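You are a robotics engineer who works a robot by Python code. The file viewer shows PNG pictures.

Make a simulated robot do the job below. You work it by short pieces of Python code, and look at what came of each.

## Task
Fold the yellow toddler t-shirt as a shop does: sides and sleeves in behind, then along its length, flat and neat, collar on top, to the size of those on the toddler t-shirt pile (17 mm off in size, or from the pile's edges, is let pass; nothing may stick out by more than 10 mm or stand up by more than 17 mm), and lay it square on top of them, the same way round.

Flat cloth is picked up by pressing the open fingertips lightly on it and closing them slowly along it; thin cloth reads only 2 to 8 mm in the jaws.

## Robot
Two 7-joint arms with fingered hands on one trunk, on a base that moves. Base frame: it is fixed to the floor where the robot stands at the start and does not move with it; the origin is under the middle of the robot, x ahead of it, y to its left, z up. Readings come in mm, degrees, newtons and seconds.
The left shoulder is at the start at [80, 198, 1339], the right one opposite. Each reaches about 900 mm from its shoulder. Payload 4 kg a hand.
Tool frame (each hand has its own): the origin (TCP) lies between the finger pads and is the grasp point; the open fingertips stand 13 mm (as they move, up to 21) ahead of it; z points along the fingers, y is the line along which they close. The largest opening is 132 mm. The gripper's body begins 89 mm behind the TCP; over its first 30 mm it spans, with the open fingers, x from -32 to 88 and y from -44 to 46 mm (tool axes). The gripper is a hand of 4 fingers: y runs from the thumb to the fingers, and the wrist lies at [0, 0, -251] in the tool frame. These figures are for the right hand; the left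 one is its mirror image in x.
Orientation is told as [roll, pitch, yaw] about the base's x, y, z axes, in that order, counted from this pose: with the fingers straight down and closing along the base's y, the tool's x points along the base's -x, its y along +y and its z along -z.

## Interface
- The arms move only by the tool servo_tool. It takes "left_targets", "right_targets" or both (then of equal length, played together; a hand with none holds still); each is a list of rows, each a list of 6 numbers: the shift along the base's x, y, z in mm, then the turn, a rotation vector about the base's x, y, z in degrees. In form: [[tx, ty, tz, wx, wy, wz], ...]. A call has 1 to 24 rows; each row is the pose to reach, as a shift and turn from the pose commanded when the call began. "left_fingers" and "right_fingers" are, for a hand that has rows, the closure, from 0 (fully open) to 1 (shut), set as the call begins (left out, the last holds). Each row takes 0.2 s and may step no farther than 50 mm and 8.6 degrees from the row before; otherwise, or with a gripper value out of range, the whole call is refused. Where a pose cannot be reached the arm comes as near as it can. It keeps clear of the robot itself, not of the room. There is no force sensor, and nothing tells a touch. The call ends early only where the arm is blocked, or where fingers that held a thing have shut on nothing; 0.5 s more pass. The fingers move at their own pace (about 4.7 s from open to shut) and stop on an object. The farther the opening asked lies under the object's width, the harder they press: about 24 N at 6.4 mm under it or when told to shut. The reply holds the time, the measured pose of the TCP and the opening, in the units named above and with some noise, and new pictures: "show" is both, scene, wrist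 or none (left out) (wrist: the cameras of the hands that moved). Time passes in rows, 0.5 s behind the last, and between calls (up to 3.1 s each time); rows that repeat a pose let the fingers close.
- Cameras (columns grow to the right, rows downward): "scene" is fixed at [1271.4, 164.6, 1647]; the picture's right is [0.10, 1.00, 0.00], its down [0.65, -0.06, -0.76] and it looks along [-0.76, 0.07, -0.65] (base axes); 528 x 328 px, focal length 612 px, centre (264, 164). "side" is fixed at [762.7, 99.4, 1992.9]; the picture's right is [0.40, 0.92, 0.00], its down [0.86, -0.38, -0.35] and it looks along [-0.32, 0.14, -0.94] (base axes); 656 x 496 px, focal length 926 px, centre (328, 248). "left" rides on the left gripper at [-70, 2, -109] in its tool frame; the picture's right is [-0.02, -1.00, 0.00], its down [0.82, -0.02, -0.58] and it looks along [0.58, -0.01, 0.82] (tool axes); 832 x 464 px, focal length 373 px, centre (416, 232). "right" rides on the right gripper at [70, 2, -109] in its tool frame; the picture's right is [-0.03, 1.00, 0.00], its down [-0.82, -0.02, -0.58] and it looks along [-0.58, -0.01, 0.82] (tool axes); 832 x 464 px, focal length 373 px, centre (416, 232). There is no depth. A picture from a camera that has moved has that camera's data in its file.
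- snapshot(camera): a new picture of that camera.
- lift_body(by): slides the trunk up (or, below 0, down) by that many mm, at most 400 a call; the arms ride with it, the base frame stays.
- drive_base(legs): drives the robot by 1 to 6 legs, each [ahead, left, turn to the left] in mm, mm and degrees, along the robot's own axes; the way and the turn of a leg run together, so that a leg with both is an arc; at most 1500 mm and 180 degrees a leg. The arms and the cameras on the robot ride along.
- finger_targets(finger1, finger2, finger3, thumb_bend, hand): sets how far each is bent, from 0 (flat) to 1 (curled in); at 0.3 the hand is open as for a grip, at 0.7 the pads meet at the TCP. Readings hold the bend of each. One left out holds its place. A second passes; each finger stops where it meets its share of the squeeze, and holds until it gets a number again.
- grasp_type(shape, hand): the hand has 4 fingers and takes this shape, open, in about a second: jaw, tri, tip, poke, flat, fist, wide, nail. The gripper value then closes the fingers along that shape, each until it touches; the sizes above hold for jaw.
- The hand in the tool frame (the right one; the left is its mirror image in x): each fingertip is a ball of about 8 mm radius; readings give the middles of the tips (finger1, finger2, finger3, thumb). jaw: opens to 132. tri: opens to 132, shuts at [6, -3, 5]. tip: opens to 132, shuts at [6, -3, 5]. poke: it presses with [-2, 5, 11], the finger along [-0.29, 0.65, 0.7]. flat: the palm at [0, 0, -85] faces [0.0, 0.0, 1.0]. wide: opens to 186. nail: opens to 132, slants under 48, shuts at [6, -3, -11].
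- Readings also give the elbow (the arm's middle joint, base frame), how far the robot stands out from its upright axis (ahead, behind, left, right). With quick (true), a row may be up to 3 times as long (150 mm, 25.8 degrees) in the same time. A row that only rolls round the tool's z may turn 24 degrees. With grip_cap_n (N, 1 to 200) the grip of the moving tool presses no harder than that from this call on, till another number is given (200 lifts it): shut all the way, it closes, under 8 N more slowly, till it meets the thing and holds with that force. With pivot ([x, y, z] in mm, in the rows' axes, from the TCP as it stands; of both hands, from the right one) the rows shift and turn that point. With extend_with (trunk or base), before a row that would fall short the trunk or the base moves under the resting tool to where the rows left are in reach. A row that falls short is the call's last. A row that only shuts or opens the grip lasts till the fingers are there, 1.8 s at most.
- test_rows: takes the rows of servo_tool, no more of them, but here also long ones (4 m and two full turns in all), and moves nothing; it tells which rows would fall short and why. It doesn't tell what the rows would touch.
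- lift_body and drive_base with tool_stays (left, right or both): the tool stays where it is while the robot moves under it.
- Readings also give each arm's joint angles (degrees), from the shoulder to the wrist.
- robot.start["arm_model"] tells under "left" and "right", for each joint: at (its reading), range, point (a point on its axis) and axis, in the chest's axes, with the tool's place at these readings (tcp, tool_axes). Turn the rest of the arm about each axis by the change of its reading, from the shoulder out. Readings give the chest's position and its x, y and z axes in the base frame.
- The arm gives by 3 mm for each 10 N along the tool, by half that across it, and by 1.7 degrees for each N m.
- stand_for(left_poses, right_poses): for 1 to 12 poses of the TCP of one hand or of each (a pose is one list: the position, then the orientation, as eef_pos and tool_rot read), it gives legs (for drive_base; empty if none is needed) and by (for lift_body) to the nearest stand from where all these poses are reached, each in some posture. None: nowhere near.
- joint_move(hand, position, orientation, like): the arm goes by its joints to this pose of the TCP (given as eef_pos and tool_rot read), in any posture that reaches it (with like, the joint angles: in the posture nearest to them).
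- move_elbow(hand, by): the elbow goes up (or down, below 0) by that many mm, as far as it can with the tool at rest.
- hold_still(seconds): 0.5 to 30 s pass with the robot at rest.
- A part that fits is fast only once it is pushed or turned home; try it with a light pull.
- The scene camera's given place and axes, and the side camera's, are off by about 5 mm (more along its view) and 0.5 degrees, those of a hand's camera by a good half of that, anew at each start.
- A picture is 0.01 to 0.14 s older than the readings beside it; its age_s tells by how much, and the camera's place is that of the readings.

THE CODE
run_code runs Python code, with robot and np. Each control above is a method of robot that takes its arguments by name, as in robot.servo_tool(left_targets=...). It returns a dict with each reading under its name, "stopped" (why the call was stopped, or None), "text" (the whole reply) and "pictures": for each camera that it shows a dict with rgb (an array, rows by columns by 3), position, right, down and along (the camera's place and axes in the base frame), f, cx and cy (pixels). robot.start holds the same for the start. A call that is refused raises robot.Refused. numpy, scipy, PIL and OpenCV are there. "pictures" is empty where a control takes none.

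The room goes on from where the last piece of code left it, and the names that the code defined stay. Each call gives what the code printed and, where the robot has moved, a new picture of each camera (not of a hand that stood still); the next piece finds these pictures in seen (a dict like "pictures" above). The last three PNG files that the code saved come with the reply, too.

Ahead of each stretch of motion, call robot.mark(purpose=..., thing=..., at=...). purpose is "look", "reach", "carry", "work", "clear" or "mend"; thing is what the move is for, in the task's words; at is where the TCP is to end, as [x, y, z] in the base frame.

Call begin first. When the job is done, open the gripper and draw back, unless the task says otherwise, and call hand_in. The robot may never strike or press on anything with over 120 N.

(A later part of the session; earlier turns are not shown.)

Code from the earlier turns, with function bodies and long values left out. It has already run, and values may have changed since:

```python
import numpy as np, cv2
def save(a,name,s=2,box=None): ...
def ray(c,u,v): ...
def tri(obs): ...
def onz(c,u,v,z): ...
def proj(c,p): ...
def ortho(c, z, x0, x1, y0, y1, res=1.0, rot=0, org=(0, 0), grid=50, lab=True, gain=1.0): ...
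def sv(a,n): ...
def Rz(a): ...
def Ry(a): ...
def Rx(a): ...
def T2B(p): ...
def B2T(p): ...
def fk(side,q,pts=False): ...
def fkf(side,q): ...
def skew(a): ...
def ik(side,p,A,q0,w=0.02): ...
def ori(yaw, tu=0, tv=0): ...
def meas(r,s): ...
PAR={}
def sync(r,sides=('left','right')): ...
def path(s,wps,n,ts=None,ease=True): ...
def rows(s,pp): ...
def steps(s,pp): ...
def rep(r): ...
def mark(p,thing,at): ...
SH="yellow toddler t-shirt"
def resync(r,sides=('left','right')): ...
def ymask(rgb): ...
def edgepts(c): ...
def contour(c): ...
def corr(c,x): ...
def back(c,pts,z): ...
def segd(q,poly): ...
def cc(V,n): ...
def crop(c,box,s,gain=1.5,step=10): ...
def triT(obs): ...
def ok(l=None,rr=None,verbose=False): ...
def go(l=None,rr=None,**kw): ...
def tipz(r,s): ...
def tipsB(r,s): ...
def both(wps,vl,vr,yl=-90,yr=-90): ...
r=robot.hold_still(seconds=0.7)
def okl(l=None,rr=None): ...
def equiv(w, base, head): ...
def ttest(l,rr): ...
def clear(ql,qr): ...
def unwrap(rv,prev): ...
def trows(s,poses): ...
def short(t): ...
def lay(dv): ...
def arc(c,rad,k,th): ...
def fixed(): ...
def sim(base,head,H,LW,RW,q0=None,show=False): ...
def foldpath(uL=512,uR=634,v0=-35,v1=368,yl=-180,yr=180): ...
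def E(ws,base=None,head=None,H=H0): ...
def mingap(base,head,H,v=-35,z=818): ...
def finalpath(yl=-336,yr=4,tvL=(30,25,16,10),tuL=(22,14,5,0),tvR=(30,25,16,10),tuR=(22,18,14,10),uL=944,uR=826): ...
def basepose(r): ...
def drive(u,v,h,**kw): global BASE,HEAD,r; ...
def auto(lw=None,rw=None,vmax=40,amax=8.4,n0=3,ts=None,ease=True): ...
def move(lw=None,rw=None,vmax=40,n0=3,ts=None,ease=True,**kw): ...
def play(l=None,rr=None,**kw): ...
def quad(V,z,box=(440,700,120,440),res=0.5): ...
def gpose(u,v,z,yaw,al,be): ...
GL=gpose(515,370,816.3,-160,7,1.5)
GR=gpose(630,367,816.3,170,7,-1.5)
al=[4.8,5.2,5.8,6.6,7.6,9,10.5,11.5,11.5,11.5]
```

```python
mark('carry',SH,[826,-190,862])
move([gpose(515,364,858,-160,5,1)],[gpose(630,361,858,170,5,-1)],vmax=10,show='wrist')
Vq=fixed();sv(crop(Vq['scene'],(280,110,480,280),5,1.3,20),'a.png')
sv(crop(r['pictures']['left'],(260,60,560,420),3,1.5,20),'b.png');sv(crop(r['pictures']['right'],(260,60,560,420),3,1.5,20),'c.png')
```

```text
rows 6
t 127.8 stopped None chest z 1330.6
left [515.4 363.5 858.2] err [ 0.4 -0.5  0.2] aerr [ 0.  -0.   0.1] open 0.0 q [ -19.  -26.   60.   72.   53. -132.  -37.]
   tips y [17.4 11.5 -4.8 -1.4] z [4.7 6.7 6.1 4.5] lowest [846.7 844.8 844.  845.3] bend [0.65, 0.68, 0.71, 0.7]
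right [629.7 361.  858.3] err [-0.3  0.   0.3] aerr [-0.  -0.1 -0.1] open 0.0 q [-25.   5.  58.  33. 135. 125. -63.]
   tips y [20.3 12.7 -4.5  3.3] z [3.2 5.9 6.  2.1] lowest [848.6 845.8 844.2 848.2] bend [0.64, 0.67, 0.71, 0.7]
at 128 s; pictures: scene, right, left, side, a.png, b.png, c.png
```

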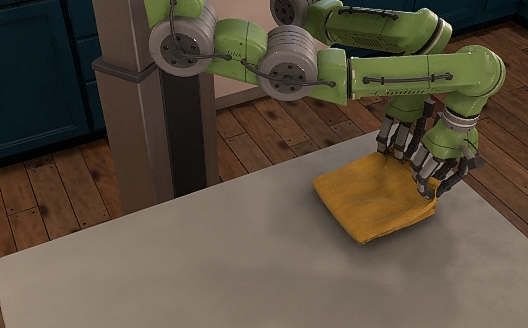

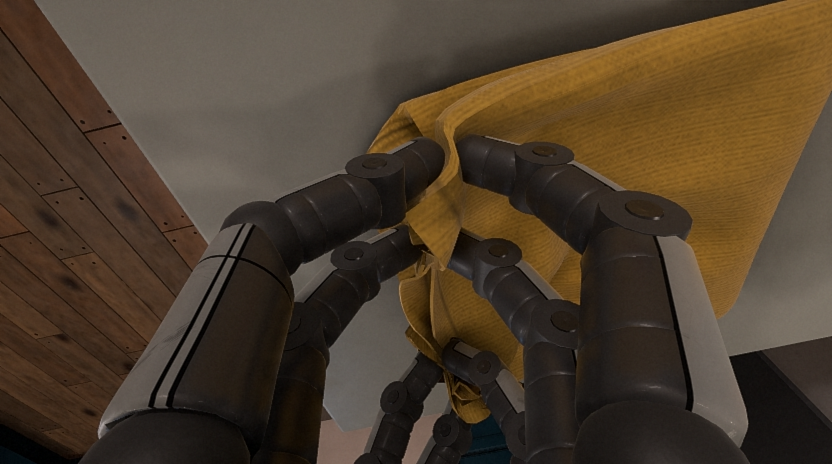

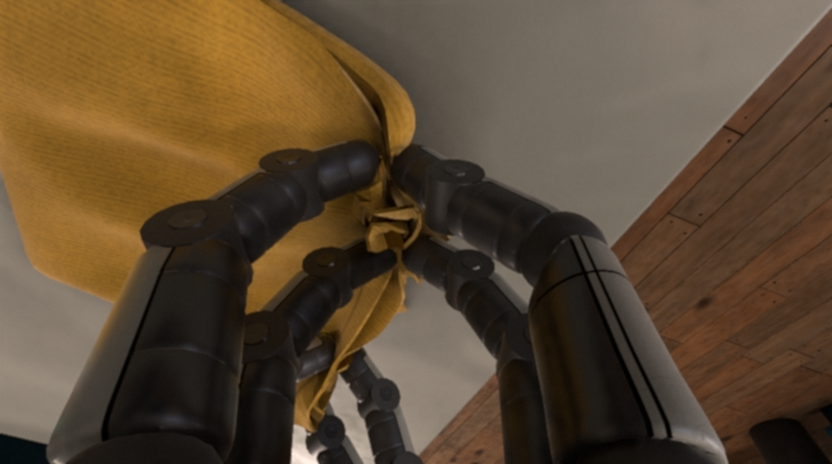

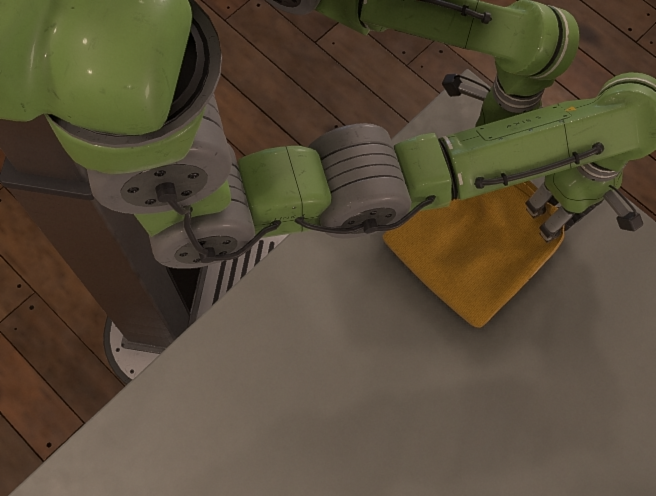

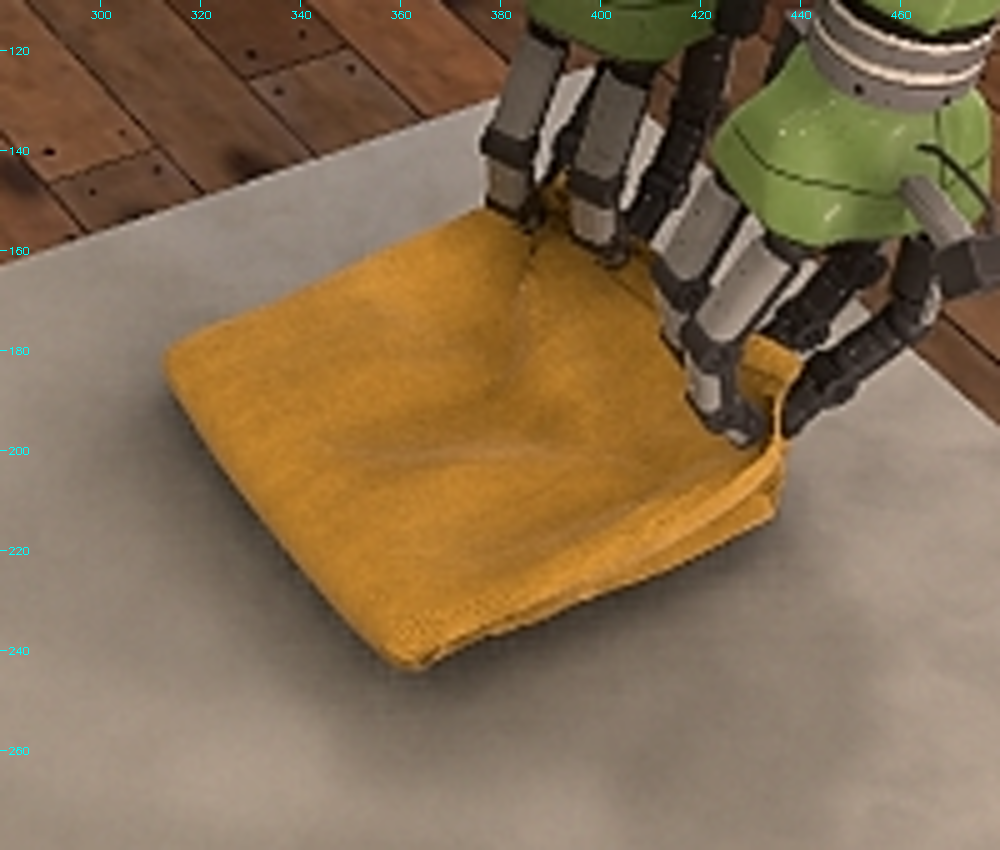

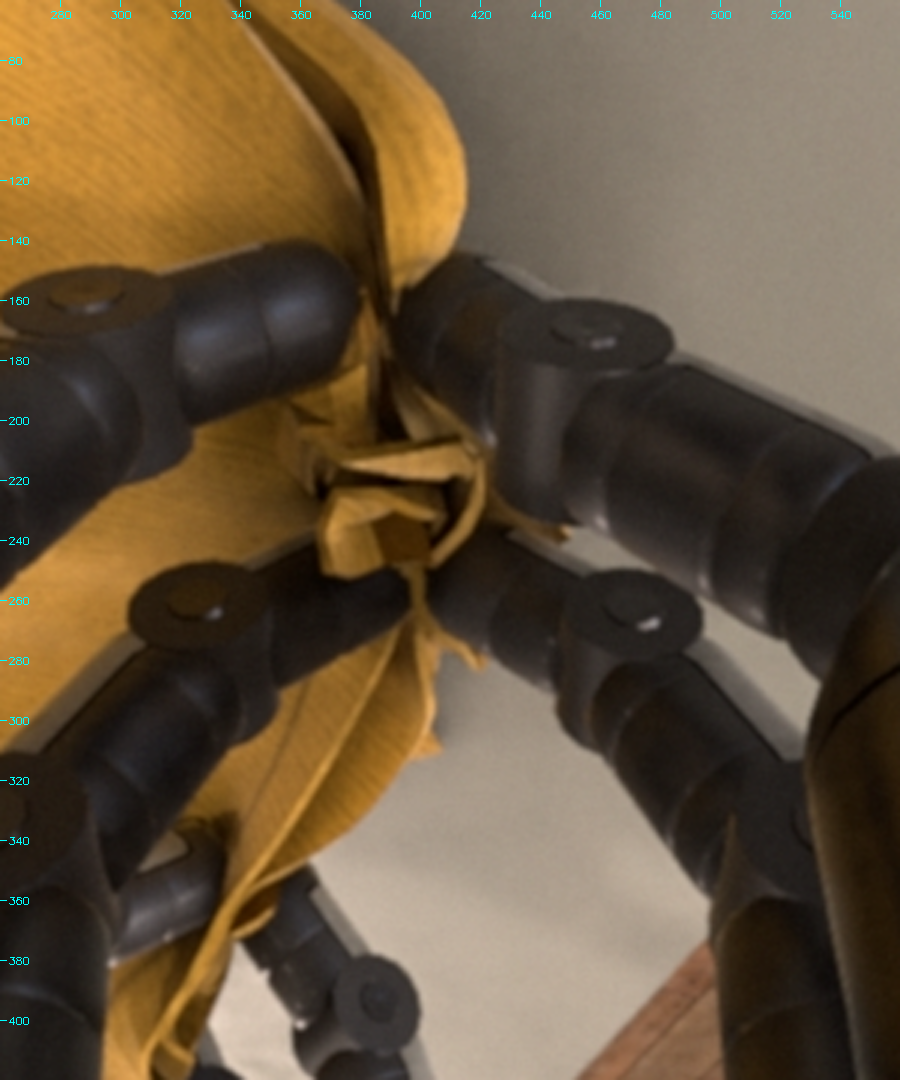

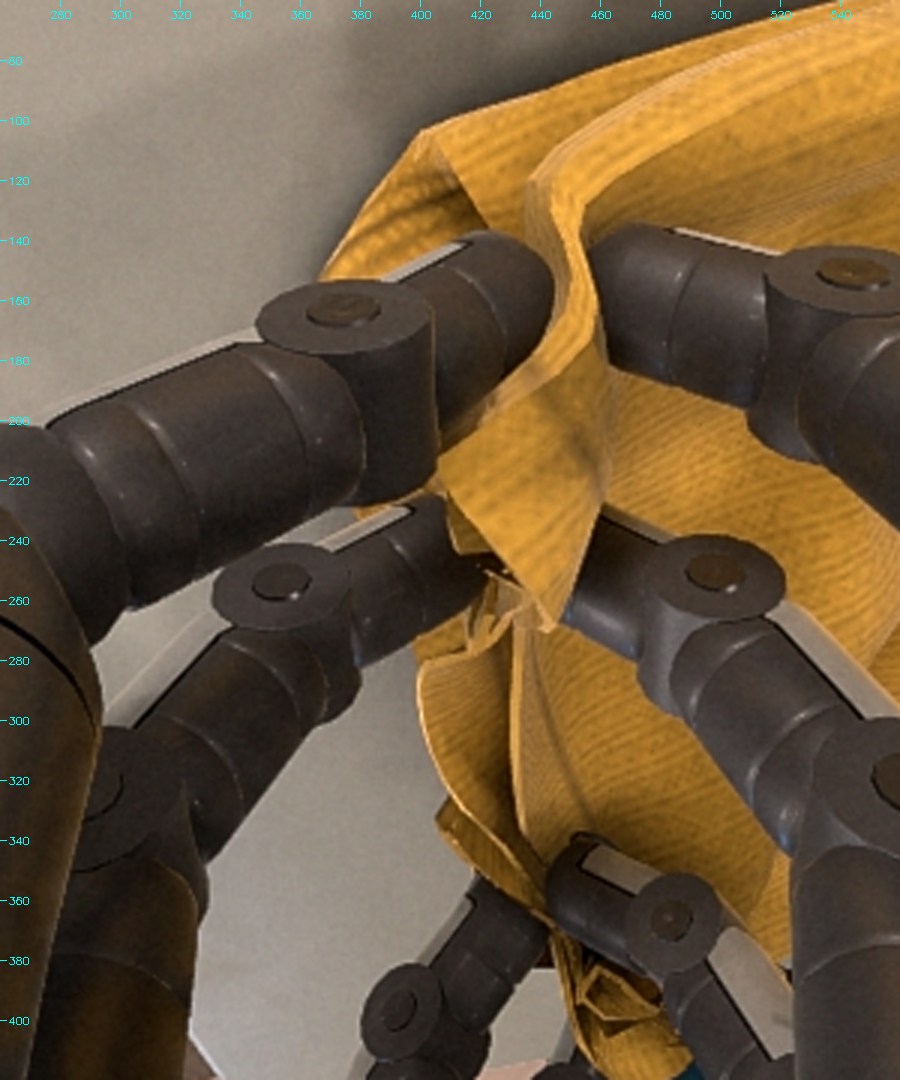

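```python
V18=dict(seen)
Sd,Cs,Lc,Rc=[cc(V18,k) for k in('side','scene','left','right')]
print('far shoulder',triT([(Cs,434.5,213),(Rc,401,104)]))
print('far collar tip',triT([(Lc,406,309),(Rc,379,232)]))
for z in(805,815,825,835): print(z,back(Lc,[[406,309]],z),back(Rc,[[401,104],[368,152],[379,232],[399,270]],z)[:,:2].tolist())
sv(crop(V18['side'],(500,150,620,290),7,1.6,10),'a.png');sv(crop(V18['scene'],(390,140,470,240),9,1.5,10),'b.png')
```

```text
far shoulder (array([650.1, 358.2, 807.8]), [1.2, 1.2])
far collar tip (array([597.3, 387.6, 820.3]), [5.0, 5.0])
805 [[615. 397. 805.]] [[650.3190268035598, 358.7813299765207], [632.5985873525258, 378.34673820673754], [587.440104486032, 385.2318957884483], [558.0900756019123, 381.19005138552774]]
815 [[604.1 394.3 815. ]] [[653.5222523174, 358.6751348749292], [636.9095233825803, 377.01750298187346], [594.5739121782556, 383.47226709167677], [567.0585632825171, 379.6830797158232]]
825 [[593.2 391.5 825. ]] [[656.7254778312401, 358.5689397733377], [641.2204594126349, 375.6882677570092], [601.707719870479, 381.7126383949053], [576.0270509631218, 378.17610804611866]]
835 [[582.3 388.7 835. ]] [[659.9287033450803, 358.4627446717463], [645.5313954426895, 374.3590325321452], [608.8415275627024, 379.95300969813377], [584.9955386437267, 376.669136376414]]
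at 128 s; pictures: a.png, b.png
```

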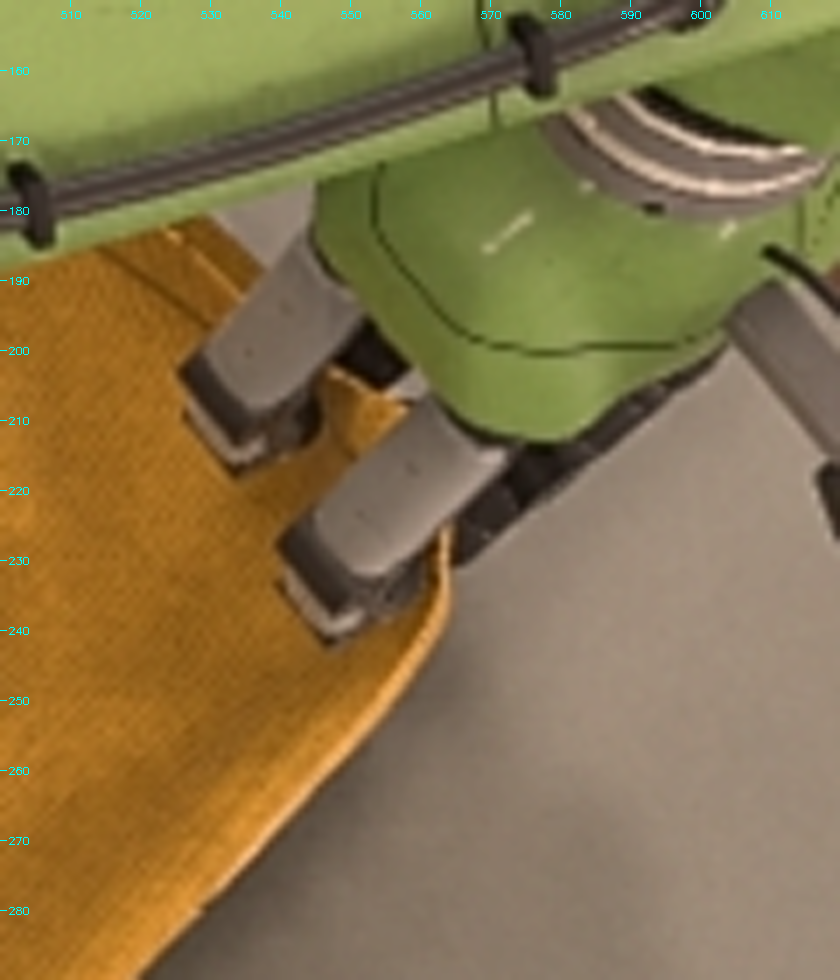

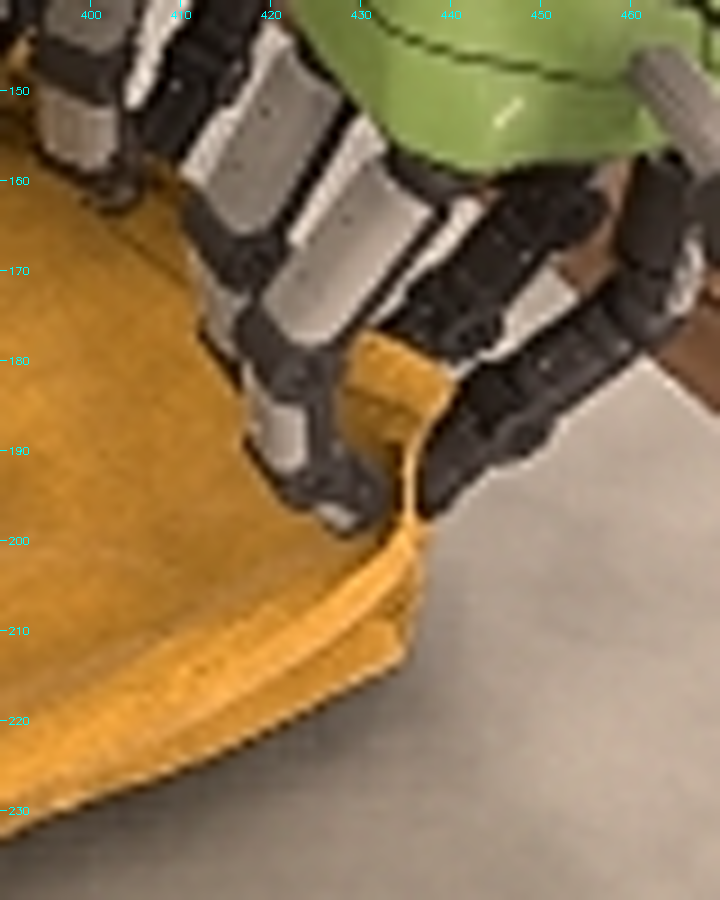

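```python
mark('mend',SH,[626,354,817])
HR=gpose(628,358,853,150,6,-1)
rp=np.vstack([[PAR['right']]*3,path('right',[HR],7)])
go(None,rp,rf=0.65,show='wrist')
V19=dict(r['pictures']);V19.update(fixed());V19['left']=robot.snapshot(camera='left')['pictures']['left']
sv(quad(V19,807,(520,700,260,440),0.3),'a.png');sv(crop(V19['scene'],(380,140,470,250),8,1.5,10),'b.png');sv(crop(V19['left'],(260,160,500,440),3.5,1.6,20),'c.png')
```

```text
t 131.0 stopped None chest z 1330.6
left [515.3 363.5 858. ] err [ 0.3 -0.5  0. ] aerr [ 0.  -0.   0.1] open 0.0 q [ -19.  -26.   60.   72.   53. -132.  -37.]
   tips y [17.4 11.5 -4.8 -1.4] z [4.7 6.7 6.1 4.5] lowest [846.5 844.6 843.8 845.1] bend [0.65, 0.68, 0.71, 0.7]
right [628.3 357.8 852.8] err [ 0.3 -0.2 -0.2] aerr [ 0.2 -0.1 -0.1] open 48.1 q [-24.   6.  54.  36. 136. 127. -45.]
   tips y [ 31.8  30.9 -33.  -31.4] z [4.7 4.7 4.8 4.8] lowest [843.  843.5 837.  836.5] bend [0.56, 0.56, 0.56, 0.55]
at 131 s; pictures: scene, right, side, a.png, b.png, c.png
```

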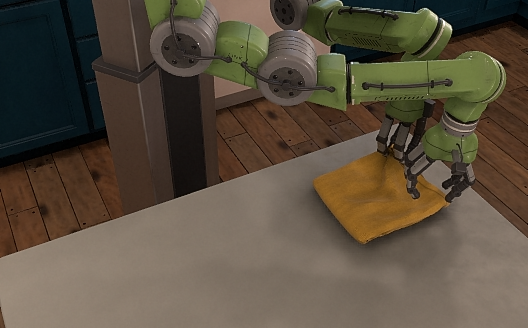

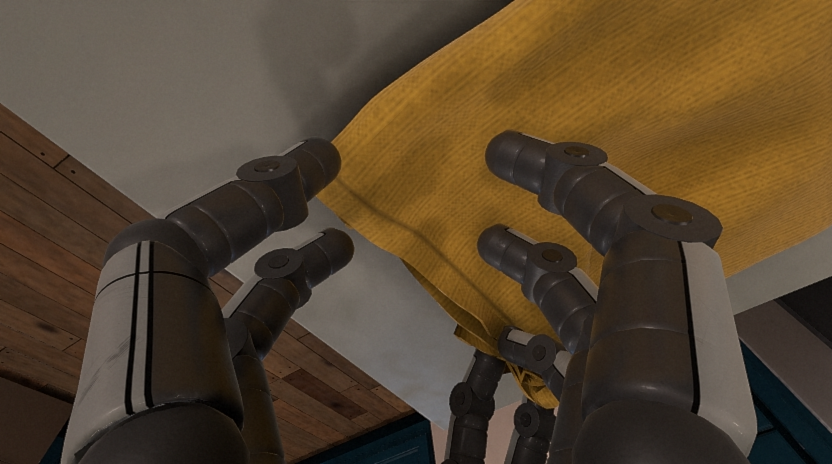

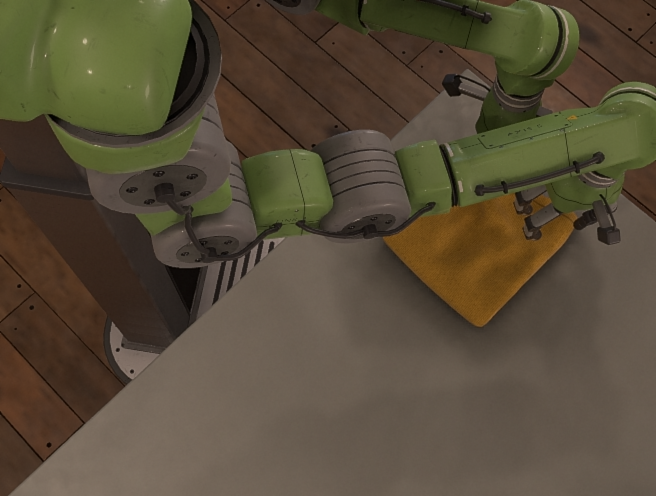

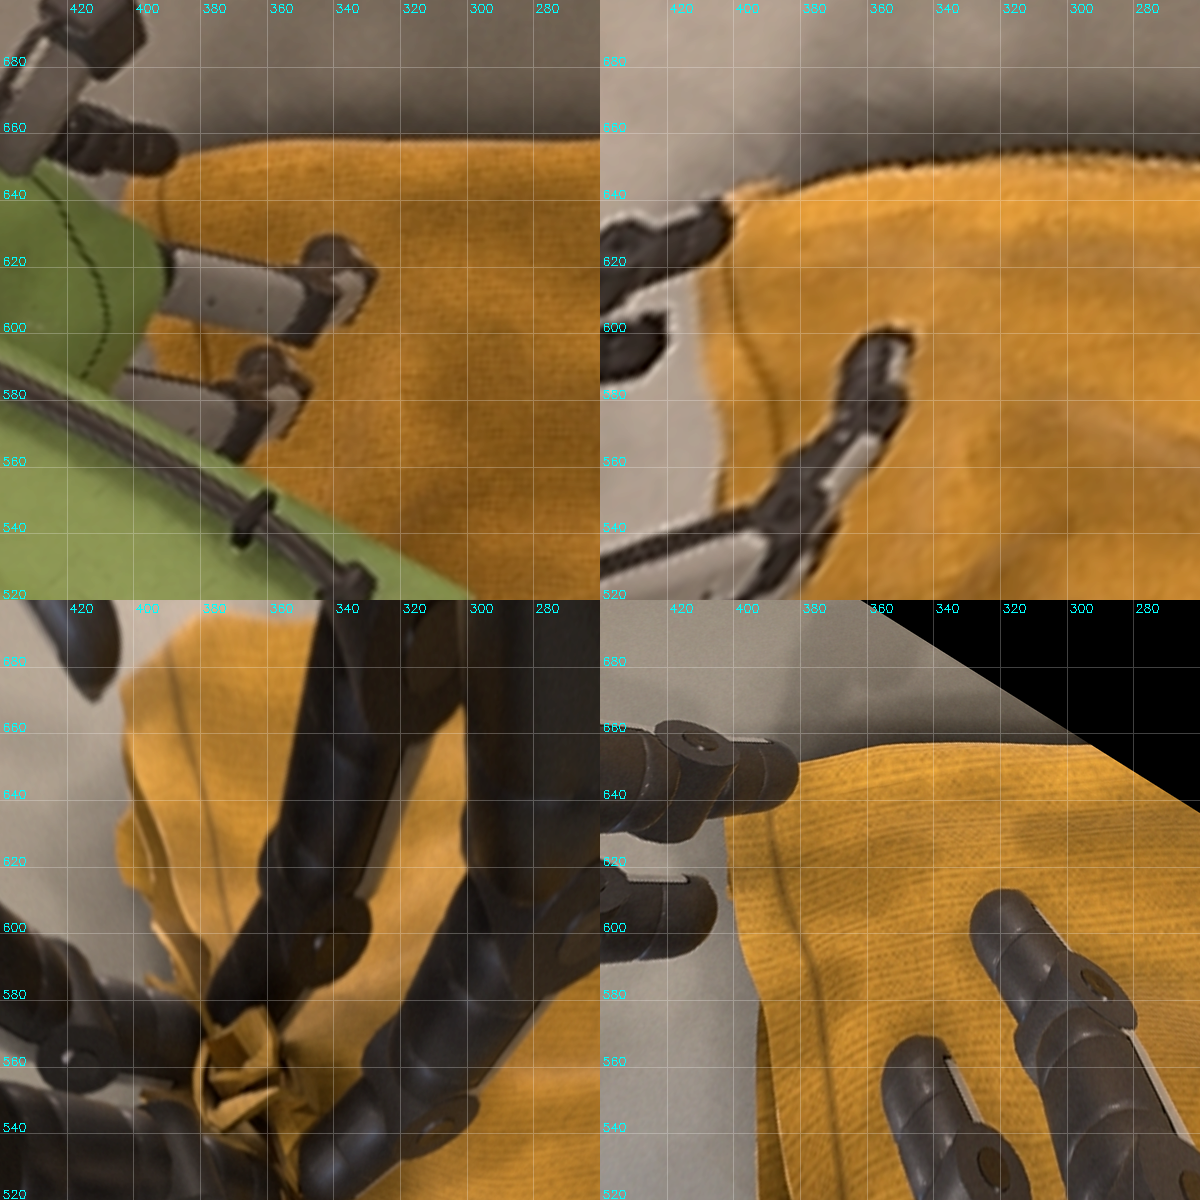

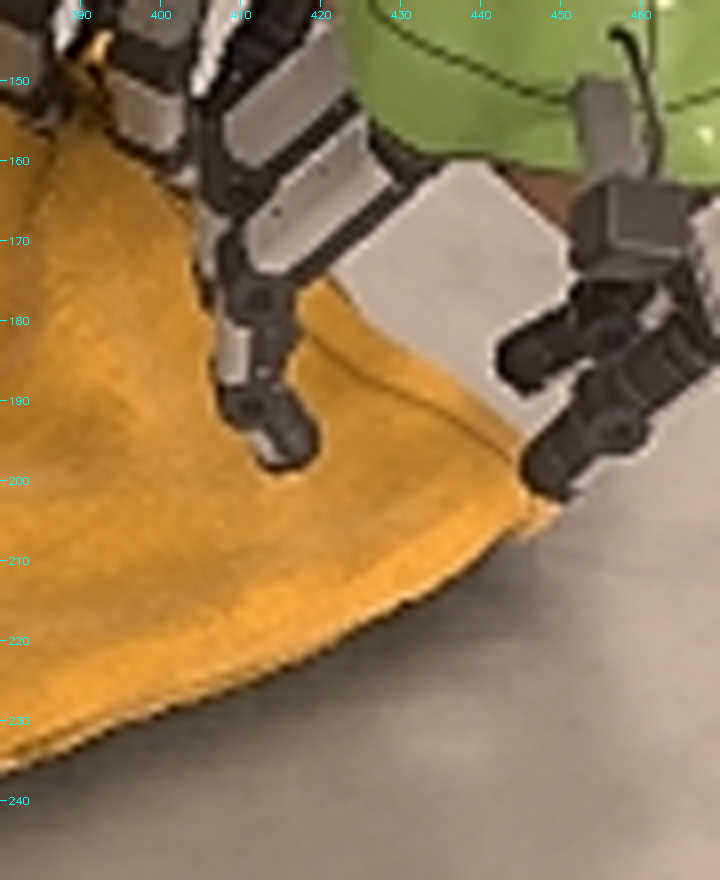

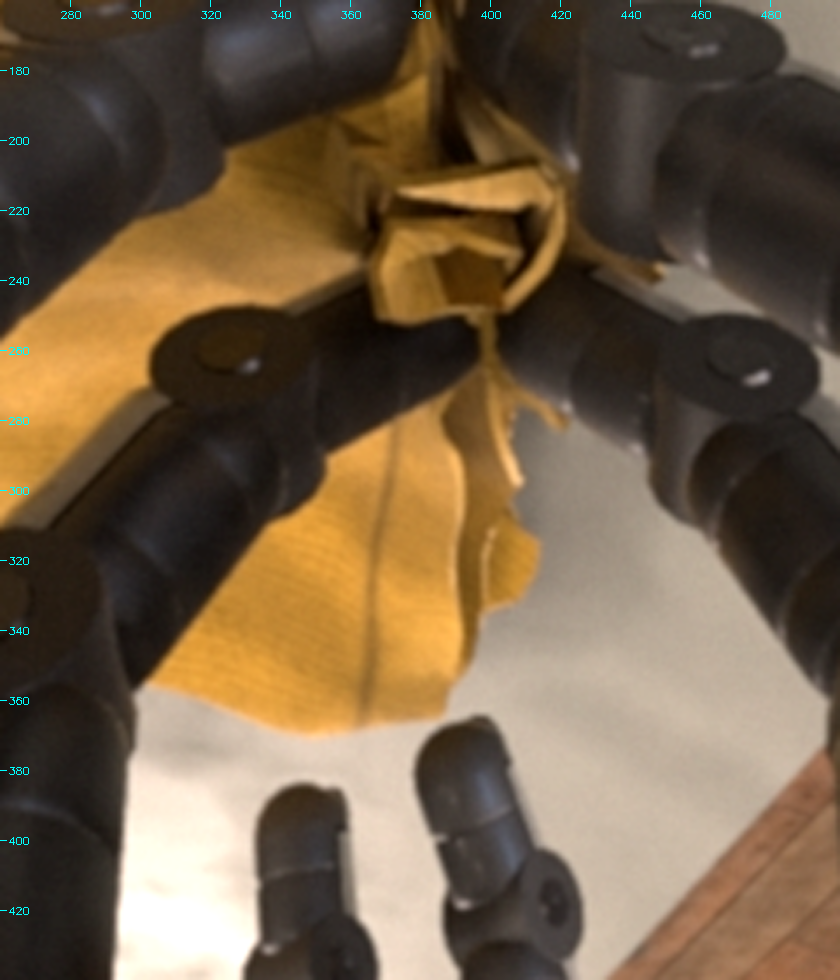

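```python
cR=np.array([0.5,0.866]);O=np.array([626.5,354])
def rp_(c,z,al,be=-0.5):
    q=O+c*cR;return gpose(q[0],q[1],z,150,al,be)
rp=np.vstack([path('right',[rp_(18.5,848,5.6)],3),[rp_(18.5,z,5.6) for z in(840,830,822,818,816.5)]])
go(None,rp,rf=0.545,show='wrist')
c=robot.snapshot(camera='left')['pictures']['left'];sv(crop(c,(260,160,500,440),3.5,1.6,20),'c.png')
```

```text
t 133.1 stopped None chest z 1330.6
left [515.1 363.5 857.9] err [ 0.1 -0.5 -0.1] aerr [ 0.  -0.   0.1] open 0.0 q [ -19.  -26.   60.   72.   53. -132.  -38.]
   tips y [17.4 11.5 -4.8 -1.4] z [4.7 6.7 6.1 4.5] lowest [846.4 844.5 843.7 845. ] bend [0.65, 0.68, 0.71, 0.7]
right [636.1 370.4 818.5] err [0.4 0.4 2. ] aerr [-0.2  0.  -0.1] open 60.1 q [-24.  12.  44.  34. 140. 118. -40.]
   tips y [ 39.2  38.4 -37.1 -37.3] z [4.5 5.  5.1 5.1] lowest [809.9 809.5 801.8 801.5] bend [0.51, 0.52, 0.52, 0.52]
at 133 s; pictures: scene, right, side, c.png
```

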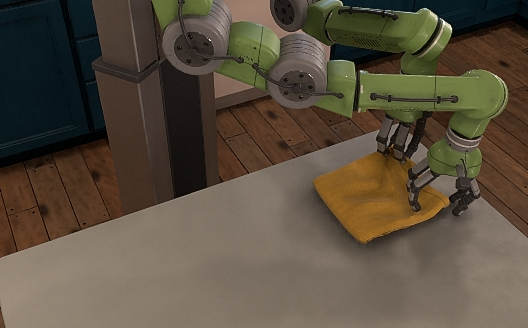

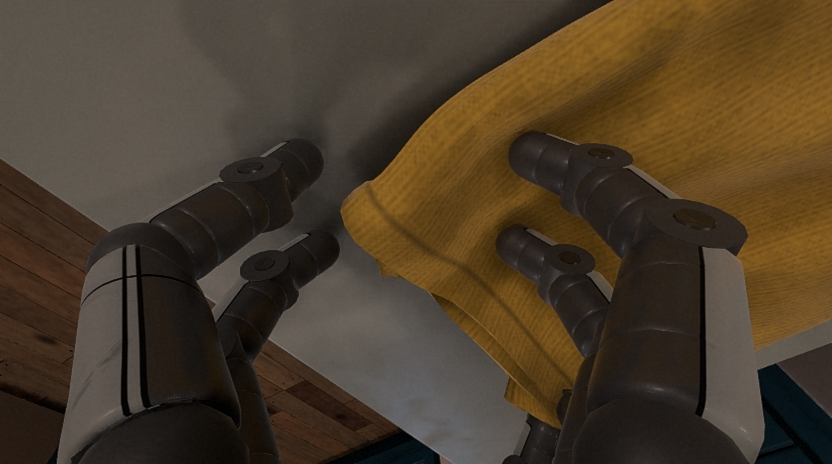

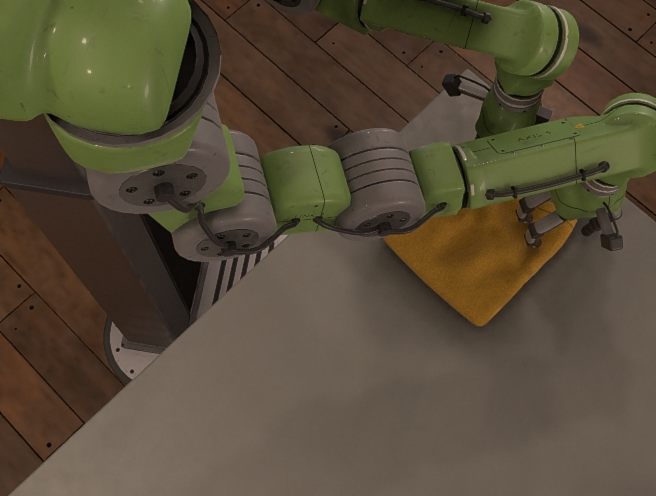

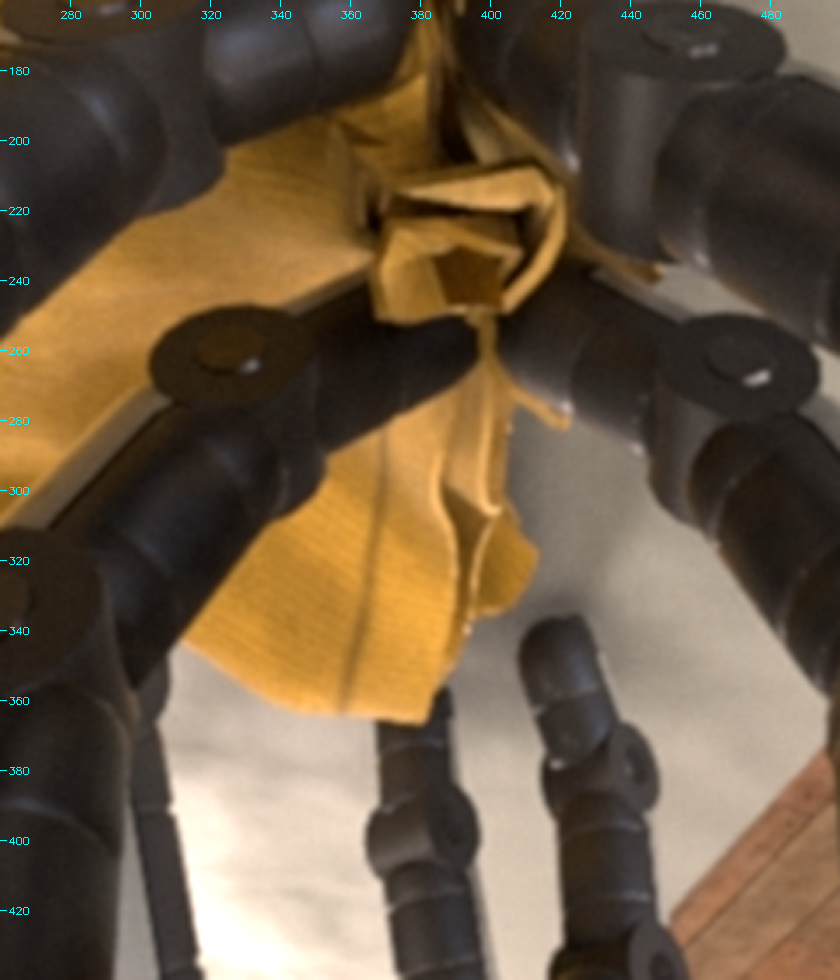

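```python
rp=[rp_(c,816.7,a) for c,a in((17.5,5.0),(15.3,5.5),(13.1,6.1),(10.9,6.8),(8.7,7.7),(7,8.7),(7,8.7))]
play(None,rp,rf=0.79,show='wrist')
c=robot.snapshot(camera='left')['pictures']['left'];sv(crop(c,(260,160,500,440),3.5,1.6,20),'c.png');sv(crop(r['pictures']['right'],(260,60,560,420),3,1.5,20),'b.png')
```

```text
t 135.1 stopped None chest z 1330.6
left [515.2 363.6 858.1] err [ 0.2 -0.4  0.1] aerr [ 0.  -0.   0.1] open 0.0 q [ -19.  -26.   60.   72.   53. -132.  -37.]
   tips y [17.4 11.5 -4.8 -1.4] z [4.7 6.7 6.1 4.5] lowest [846.6 844.7 843.9 845.2] bend [0.65, 0.68, 0.71, 0.7]
right [629.8 359.9 817.8] err [-0.2 -0.1  1.1] aerr [ 0.   0.  -0.1] open 14.7 q [-24.  12.  45.  32. 139. 121. -42.]
   tips y [ 10.9  10.9  -9.9 -10.7] z [2.3 2.1 3.4 3.5] lowest [809.  809.5 805.1 804.6] bend [0.7, 0.69, 0.7, 0.66]
at 135 s; pictures: scene, right, side, c.png, b.png
```

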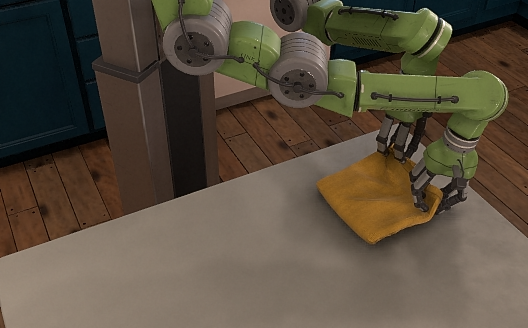

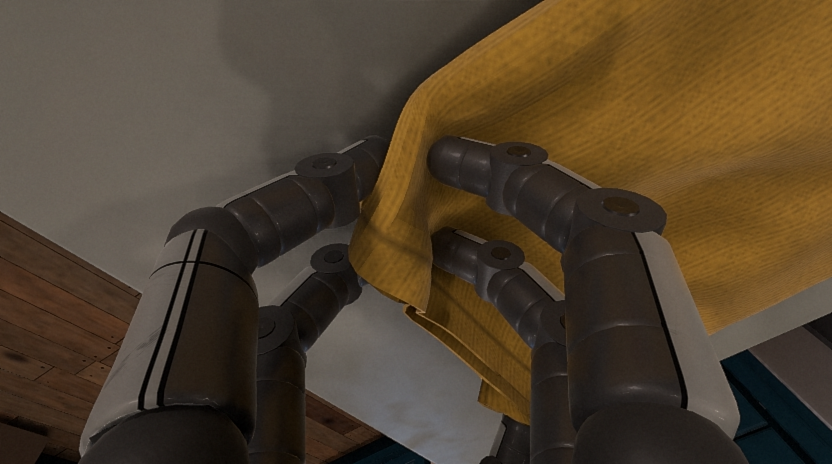

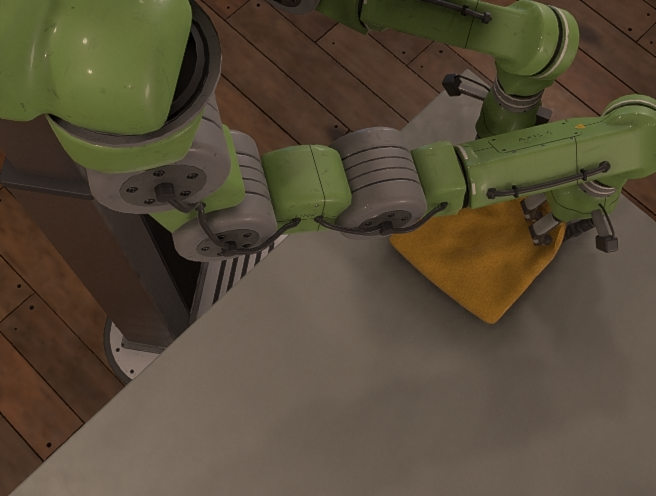

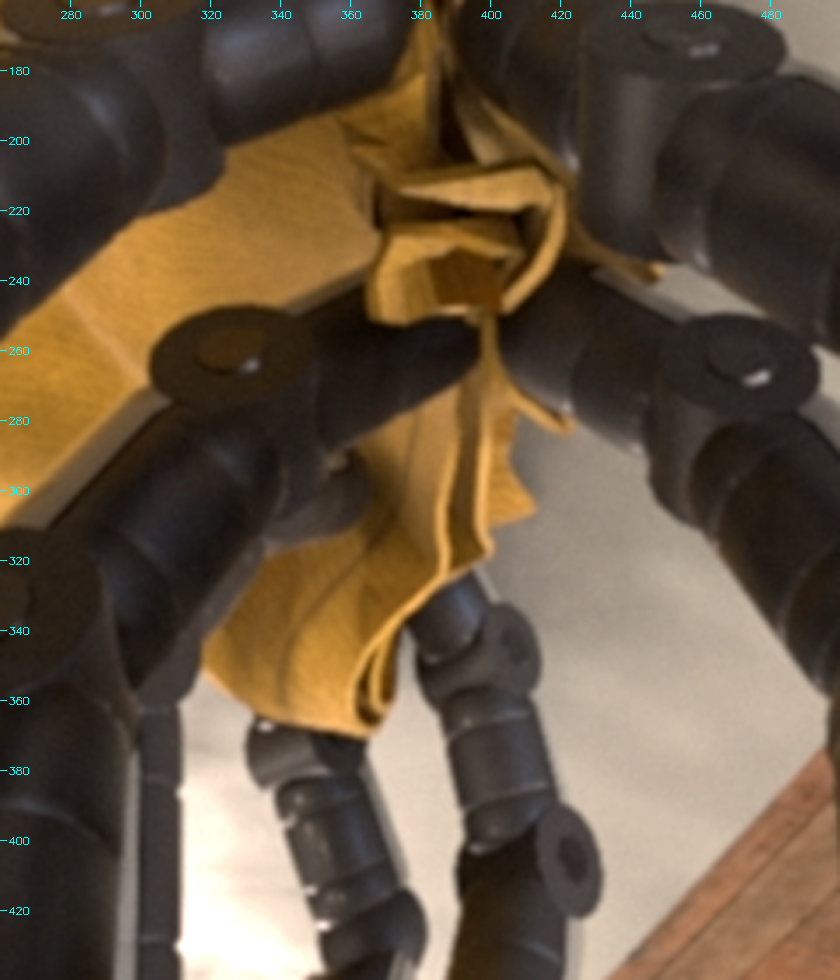

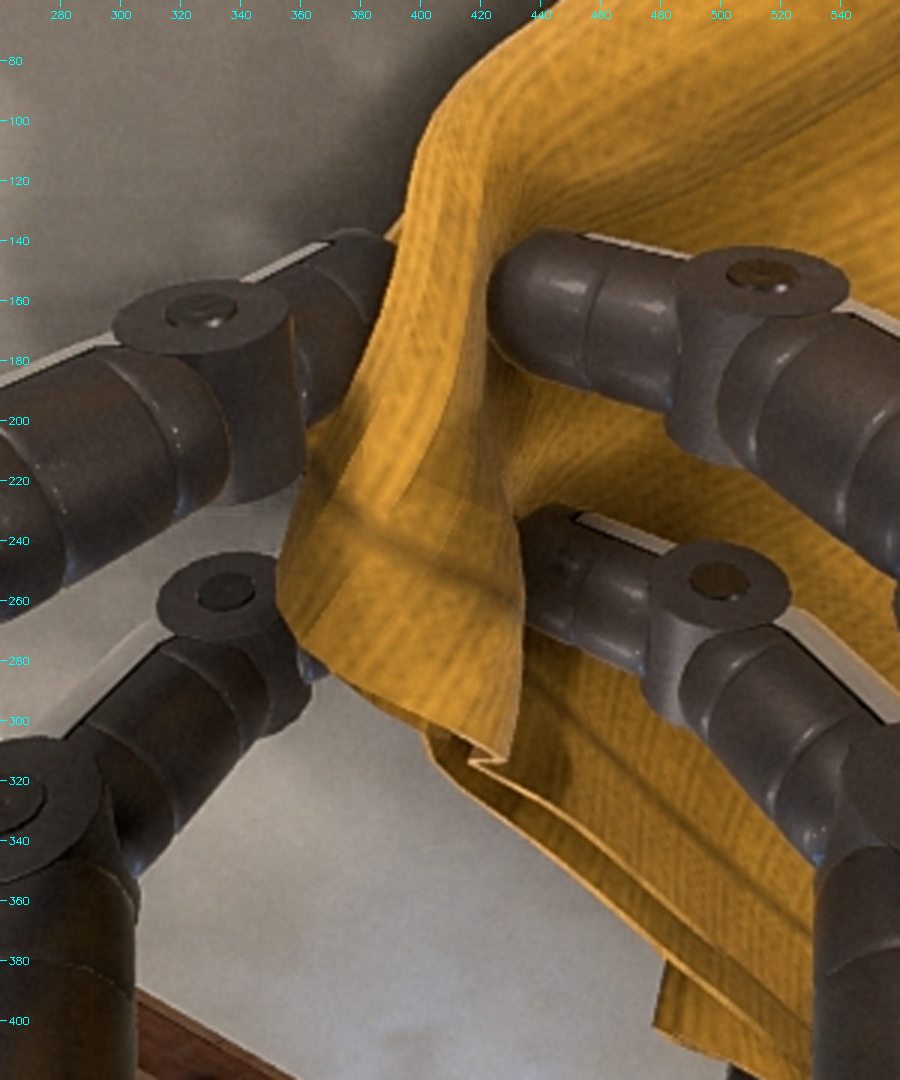

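```python
V20=dict(seen);V20['left']=c
for i in range(4):
    s_=robot.snapshot(camera='scene')['pictures']['scene'];acc=s_['rgb'].astype(float) if i==0 else acc+s_['rgb']
s_=dict(s_);s_['rgb']=acc/4
sv(crop(s_,(390,170,480,250),10,1.7,10),'a.png');sv(crop(V20['side'],(510,170,630,290),8,1.7,10),'b.png')
r=robot.hold_still(seconds=0.5);rep(r)
```

```text
t 140.4 stopped None chest z 1330.6
left [515.2 363.6 858. ] err [ 0.2 -0.4  0. ] aerr [ 0.  -0.   0.1] open 0.0 q [ -19.  -26.   60.   72.   53. -132.  -37.]
   tips y [17.4 11.5 -4.8 -1.4] z [4.7 6.7 6.1 4.5] lowest [846.5 844.6 843.8 845.1] bend [0.65, 0.68, 0.71, 0.7]
right [630.1 360.3 818.4] err [0.1 0.2 1.7] aerr [ 0.   0.  -0.1] open 12.6 q [-24.  13.  45.  32. 139. 122. -42.]
   tips y [ 13.2  12.9 -12.6 -13.2] z [4.  5.1 5.  5.3] lowest [808.3 807.5 803.7 803. ] bend [0.67, 0.67, 0.68, 0.66]
at 141 s; pictures: scene, side, a.png, b.png
```

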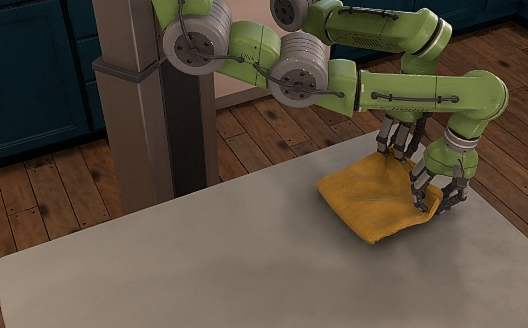

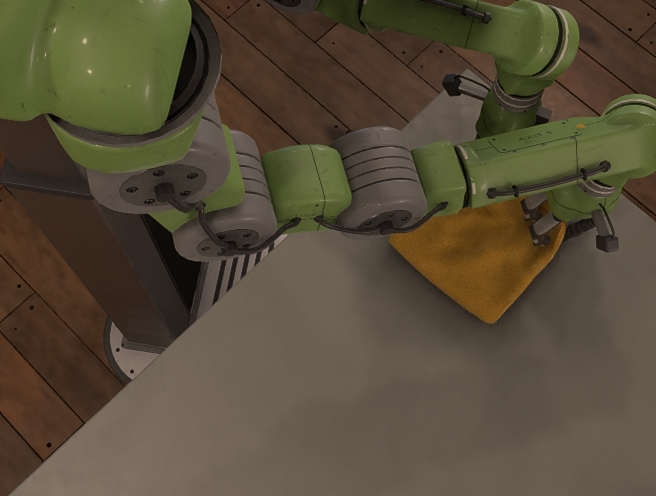

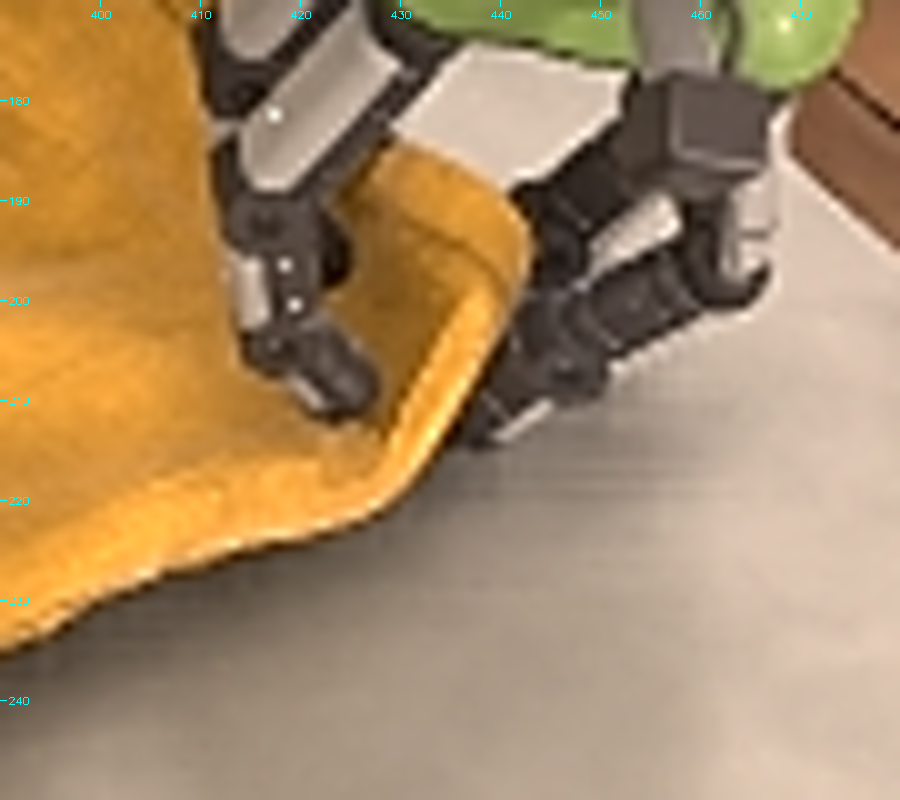

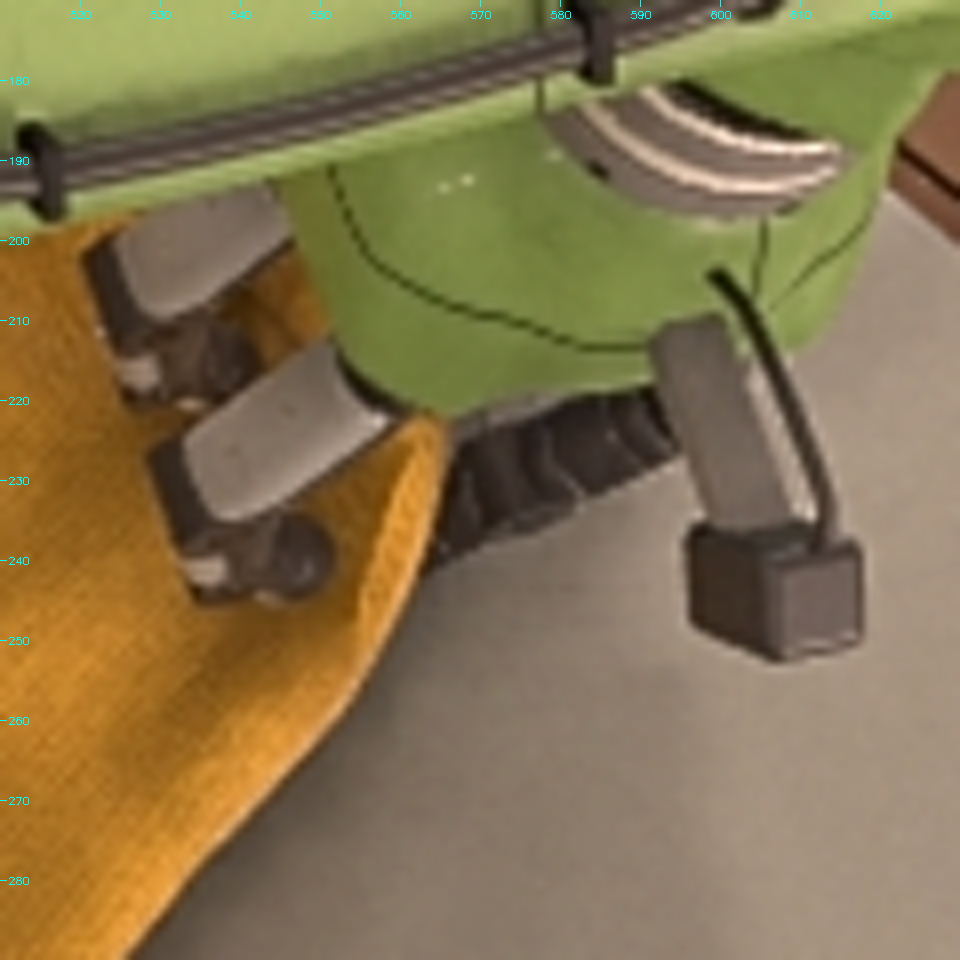

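```python
rp=[rp_(c,816.7,a) for c,a in((6.5,11),(5.5,13),(5,14),(5,14),(5,14))]
play(None,rp,rf=1)
mark('carry',SH,[826,-190,862])
move(None,[gpose(630,358,858,152,7,-1)],vmax=10,show='wrist')
V21=fixed();sv(crop(V21['scene'],(380,140,480,250),8,1.5,10),'a.png')
c=robot.snapshot(camera='left')['pictures']['left'];sv(crop(c,(260,160,500,440),3.5,1.6,20),'c.png');sv(crop(r['pictures']['right'],(260,60,560,420),3,1.5,20),'b.png')
```

```text
t 141.7 stopped None chest z 1330.6
left [515.2 363.6 858.1] err [ 0.2 -0.4  0.1] aerr [ 0.  -0.   0.1] open 0.0 q [ -19.  -26.   60.   72.   53. -132.  -37.]
   tips y [17.4 11.5 -4.8 -1.4] z [4.7 6.7 6.1 4.5] lowest [846.6 844.7 843.9 845.2] bend [0.65, 0.68, 0.71, 0.7]
right [628.9 358.5 817.6] err [-0.1  0.1  0.9] aerr [-0.2 -0.2  0.2] open 10.1 q [-24.  20.  40.  26. 137. 124. -43.]
   tips y [10.3  9.  -8.  -7.5] z [2.9 3.2 3.5 3.3] lowest [809.2 808.7 804.3 804.6] bend [0.7, 0.7, 0.71, 0.68]
rows 6
t 143.5 stopped None chest z 1330.5
left [515.3 363.5 858.1] err [ 0.3 -0.5  0.1] aerr [ 0.  -0.   0.1] open 0.0 q [ -19.  -26.   60.   72.   53. -132.  -37.]
   tips y [17.4 11.5 -4.8 -1.4] z [4.7 6.7 6.1 4.5] lowest [846.6 844.7 843.9 845.2] bend [0.65, 0.68, 0.71, 0.7]
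right [629.9 357.7 858.2] err [-0.1 -0.3  0.2] aerr [-0.4 -0.   0.1] open 9.9 q [-24.   8.  54.  34. 134. 128. -48.]
   tips y [10.2  9.  -8.  -7.5] z [4.  3.2 3.5 3.3] lowest [847.3 848.4 846.  845.7] bend [0.7, 0.7, 0.71, 0.68]
at 143 s; pictures: scene, right, side, a.png, c.png, b.png
```

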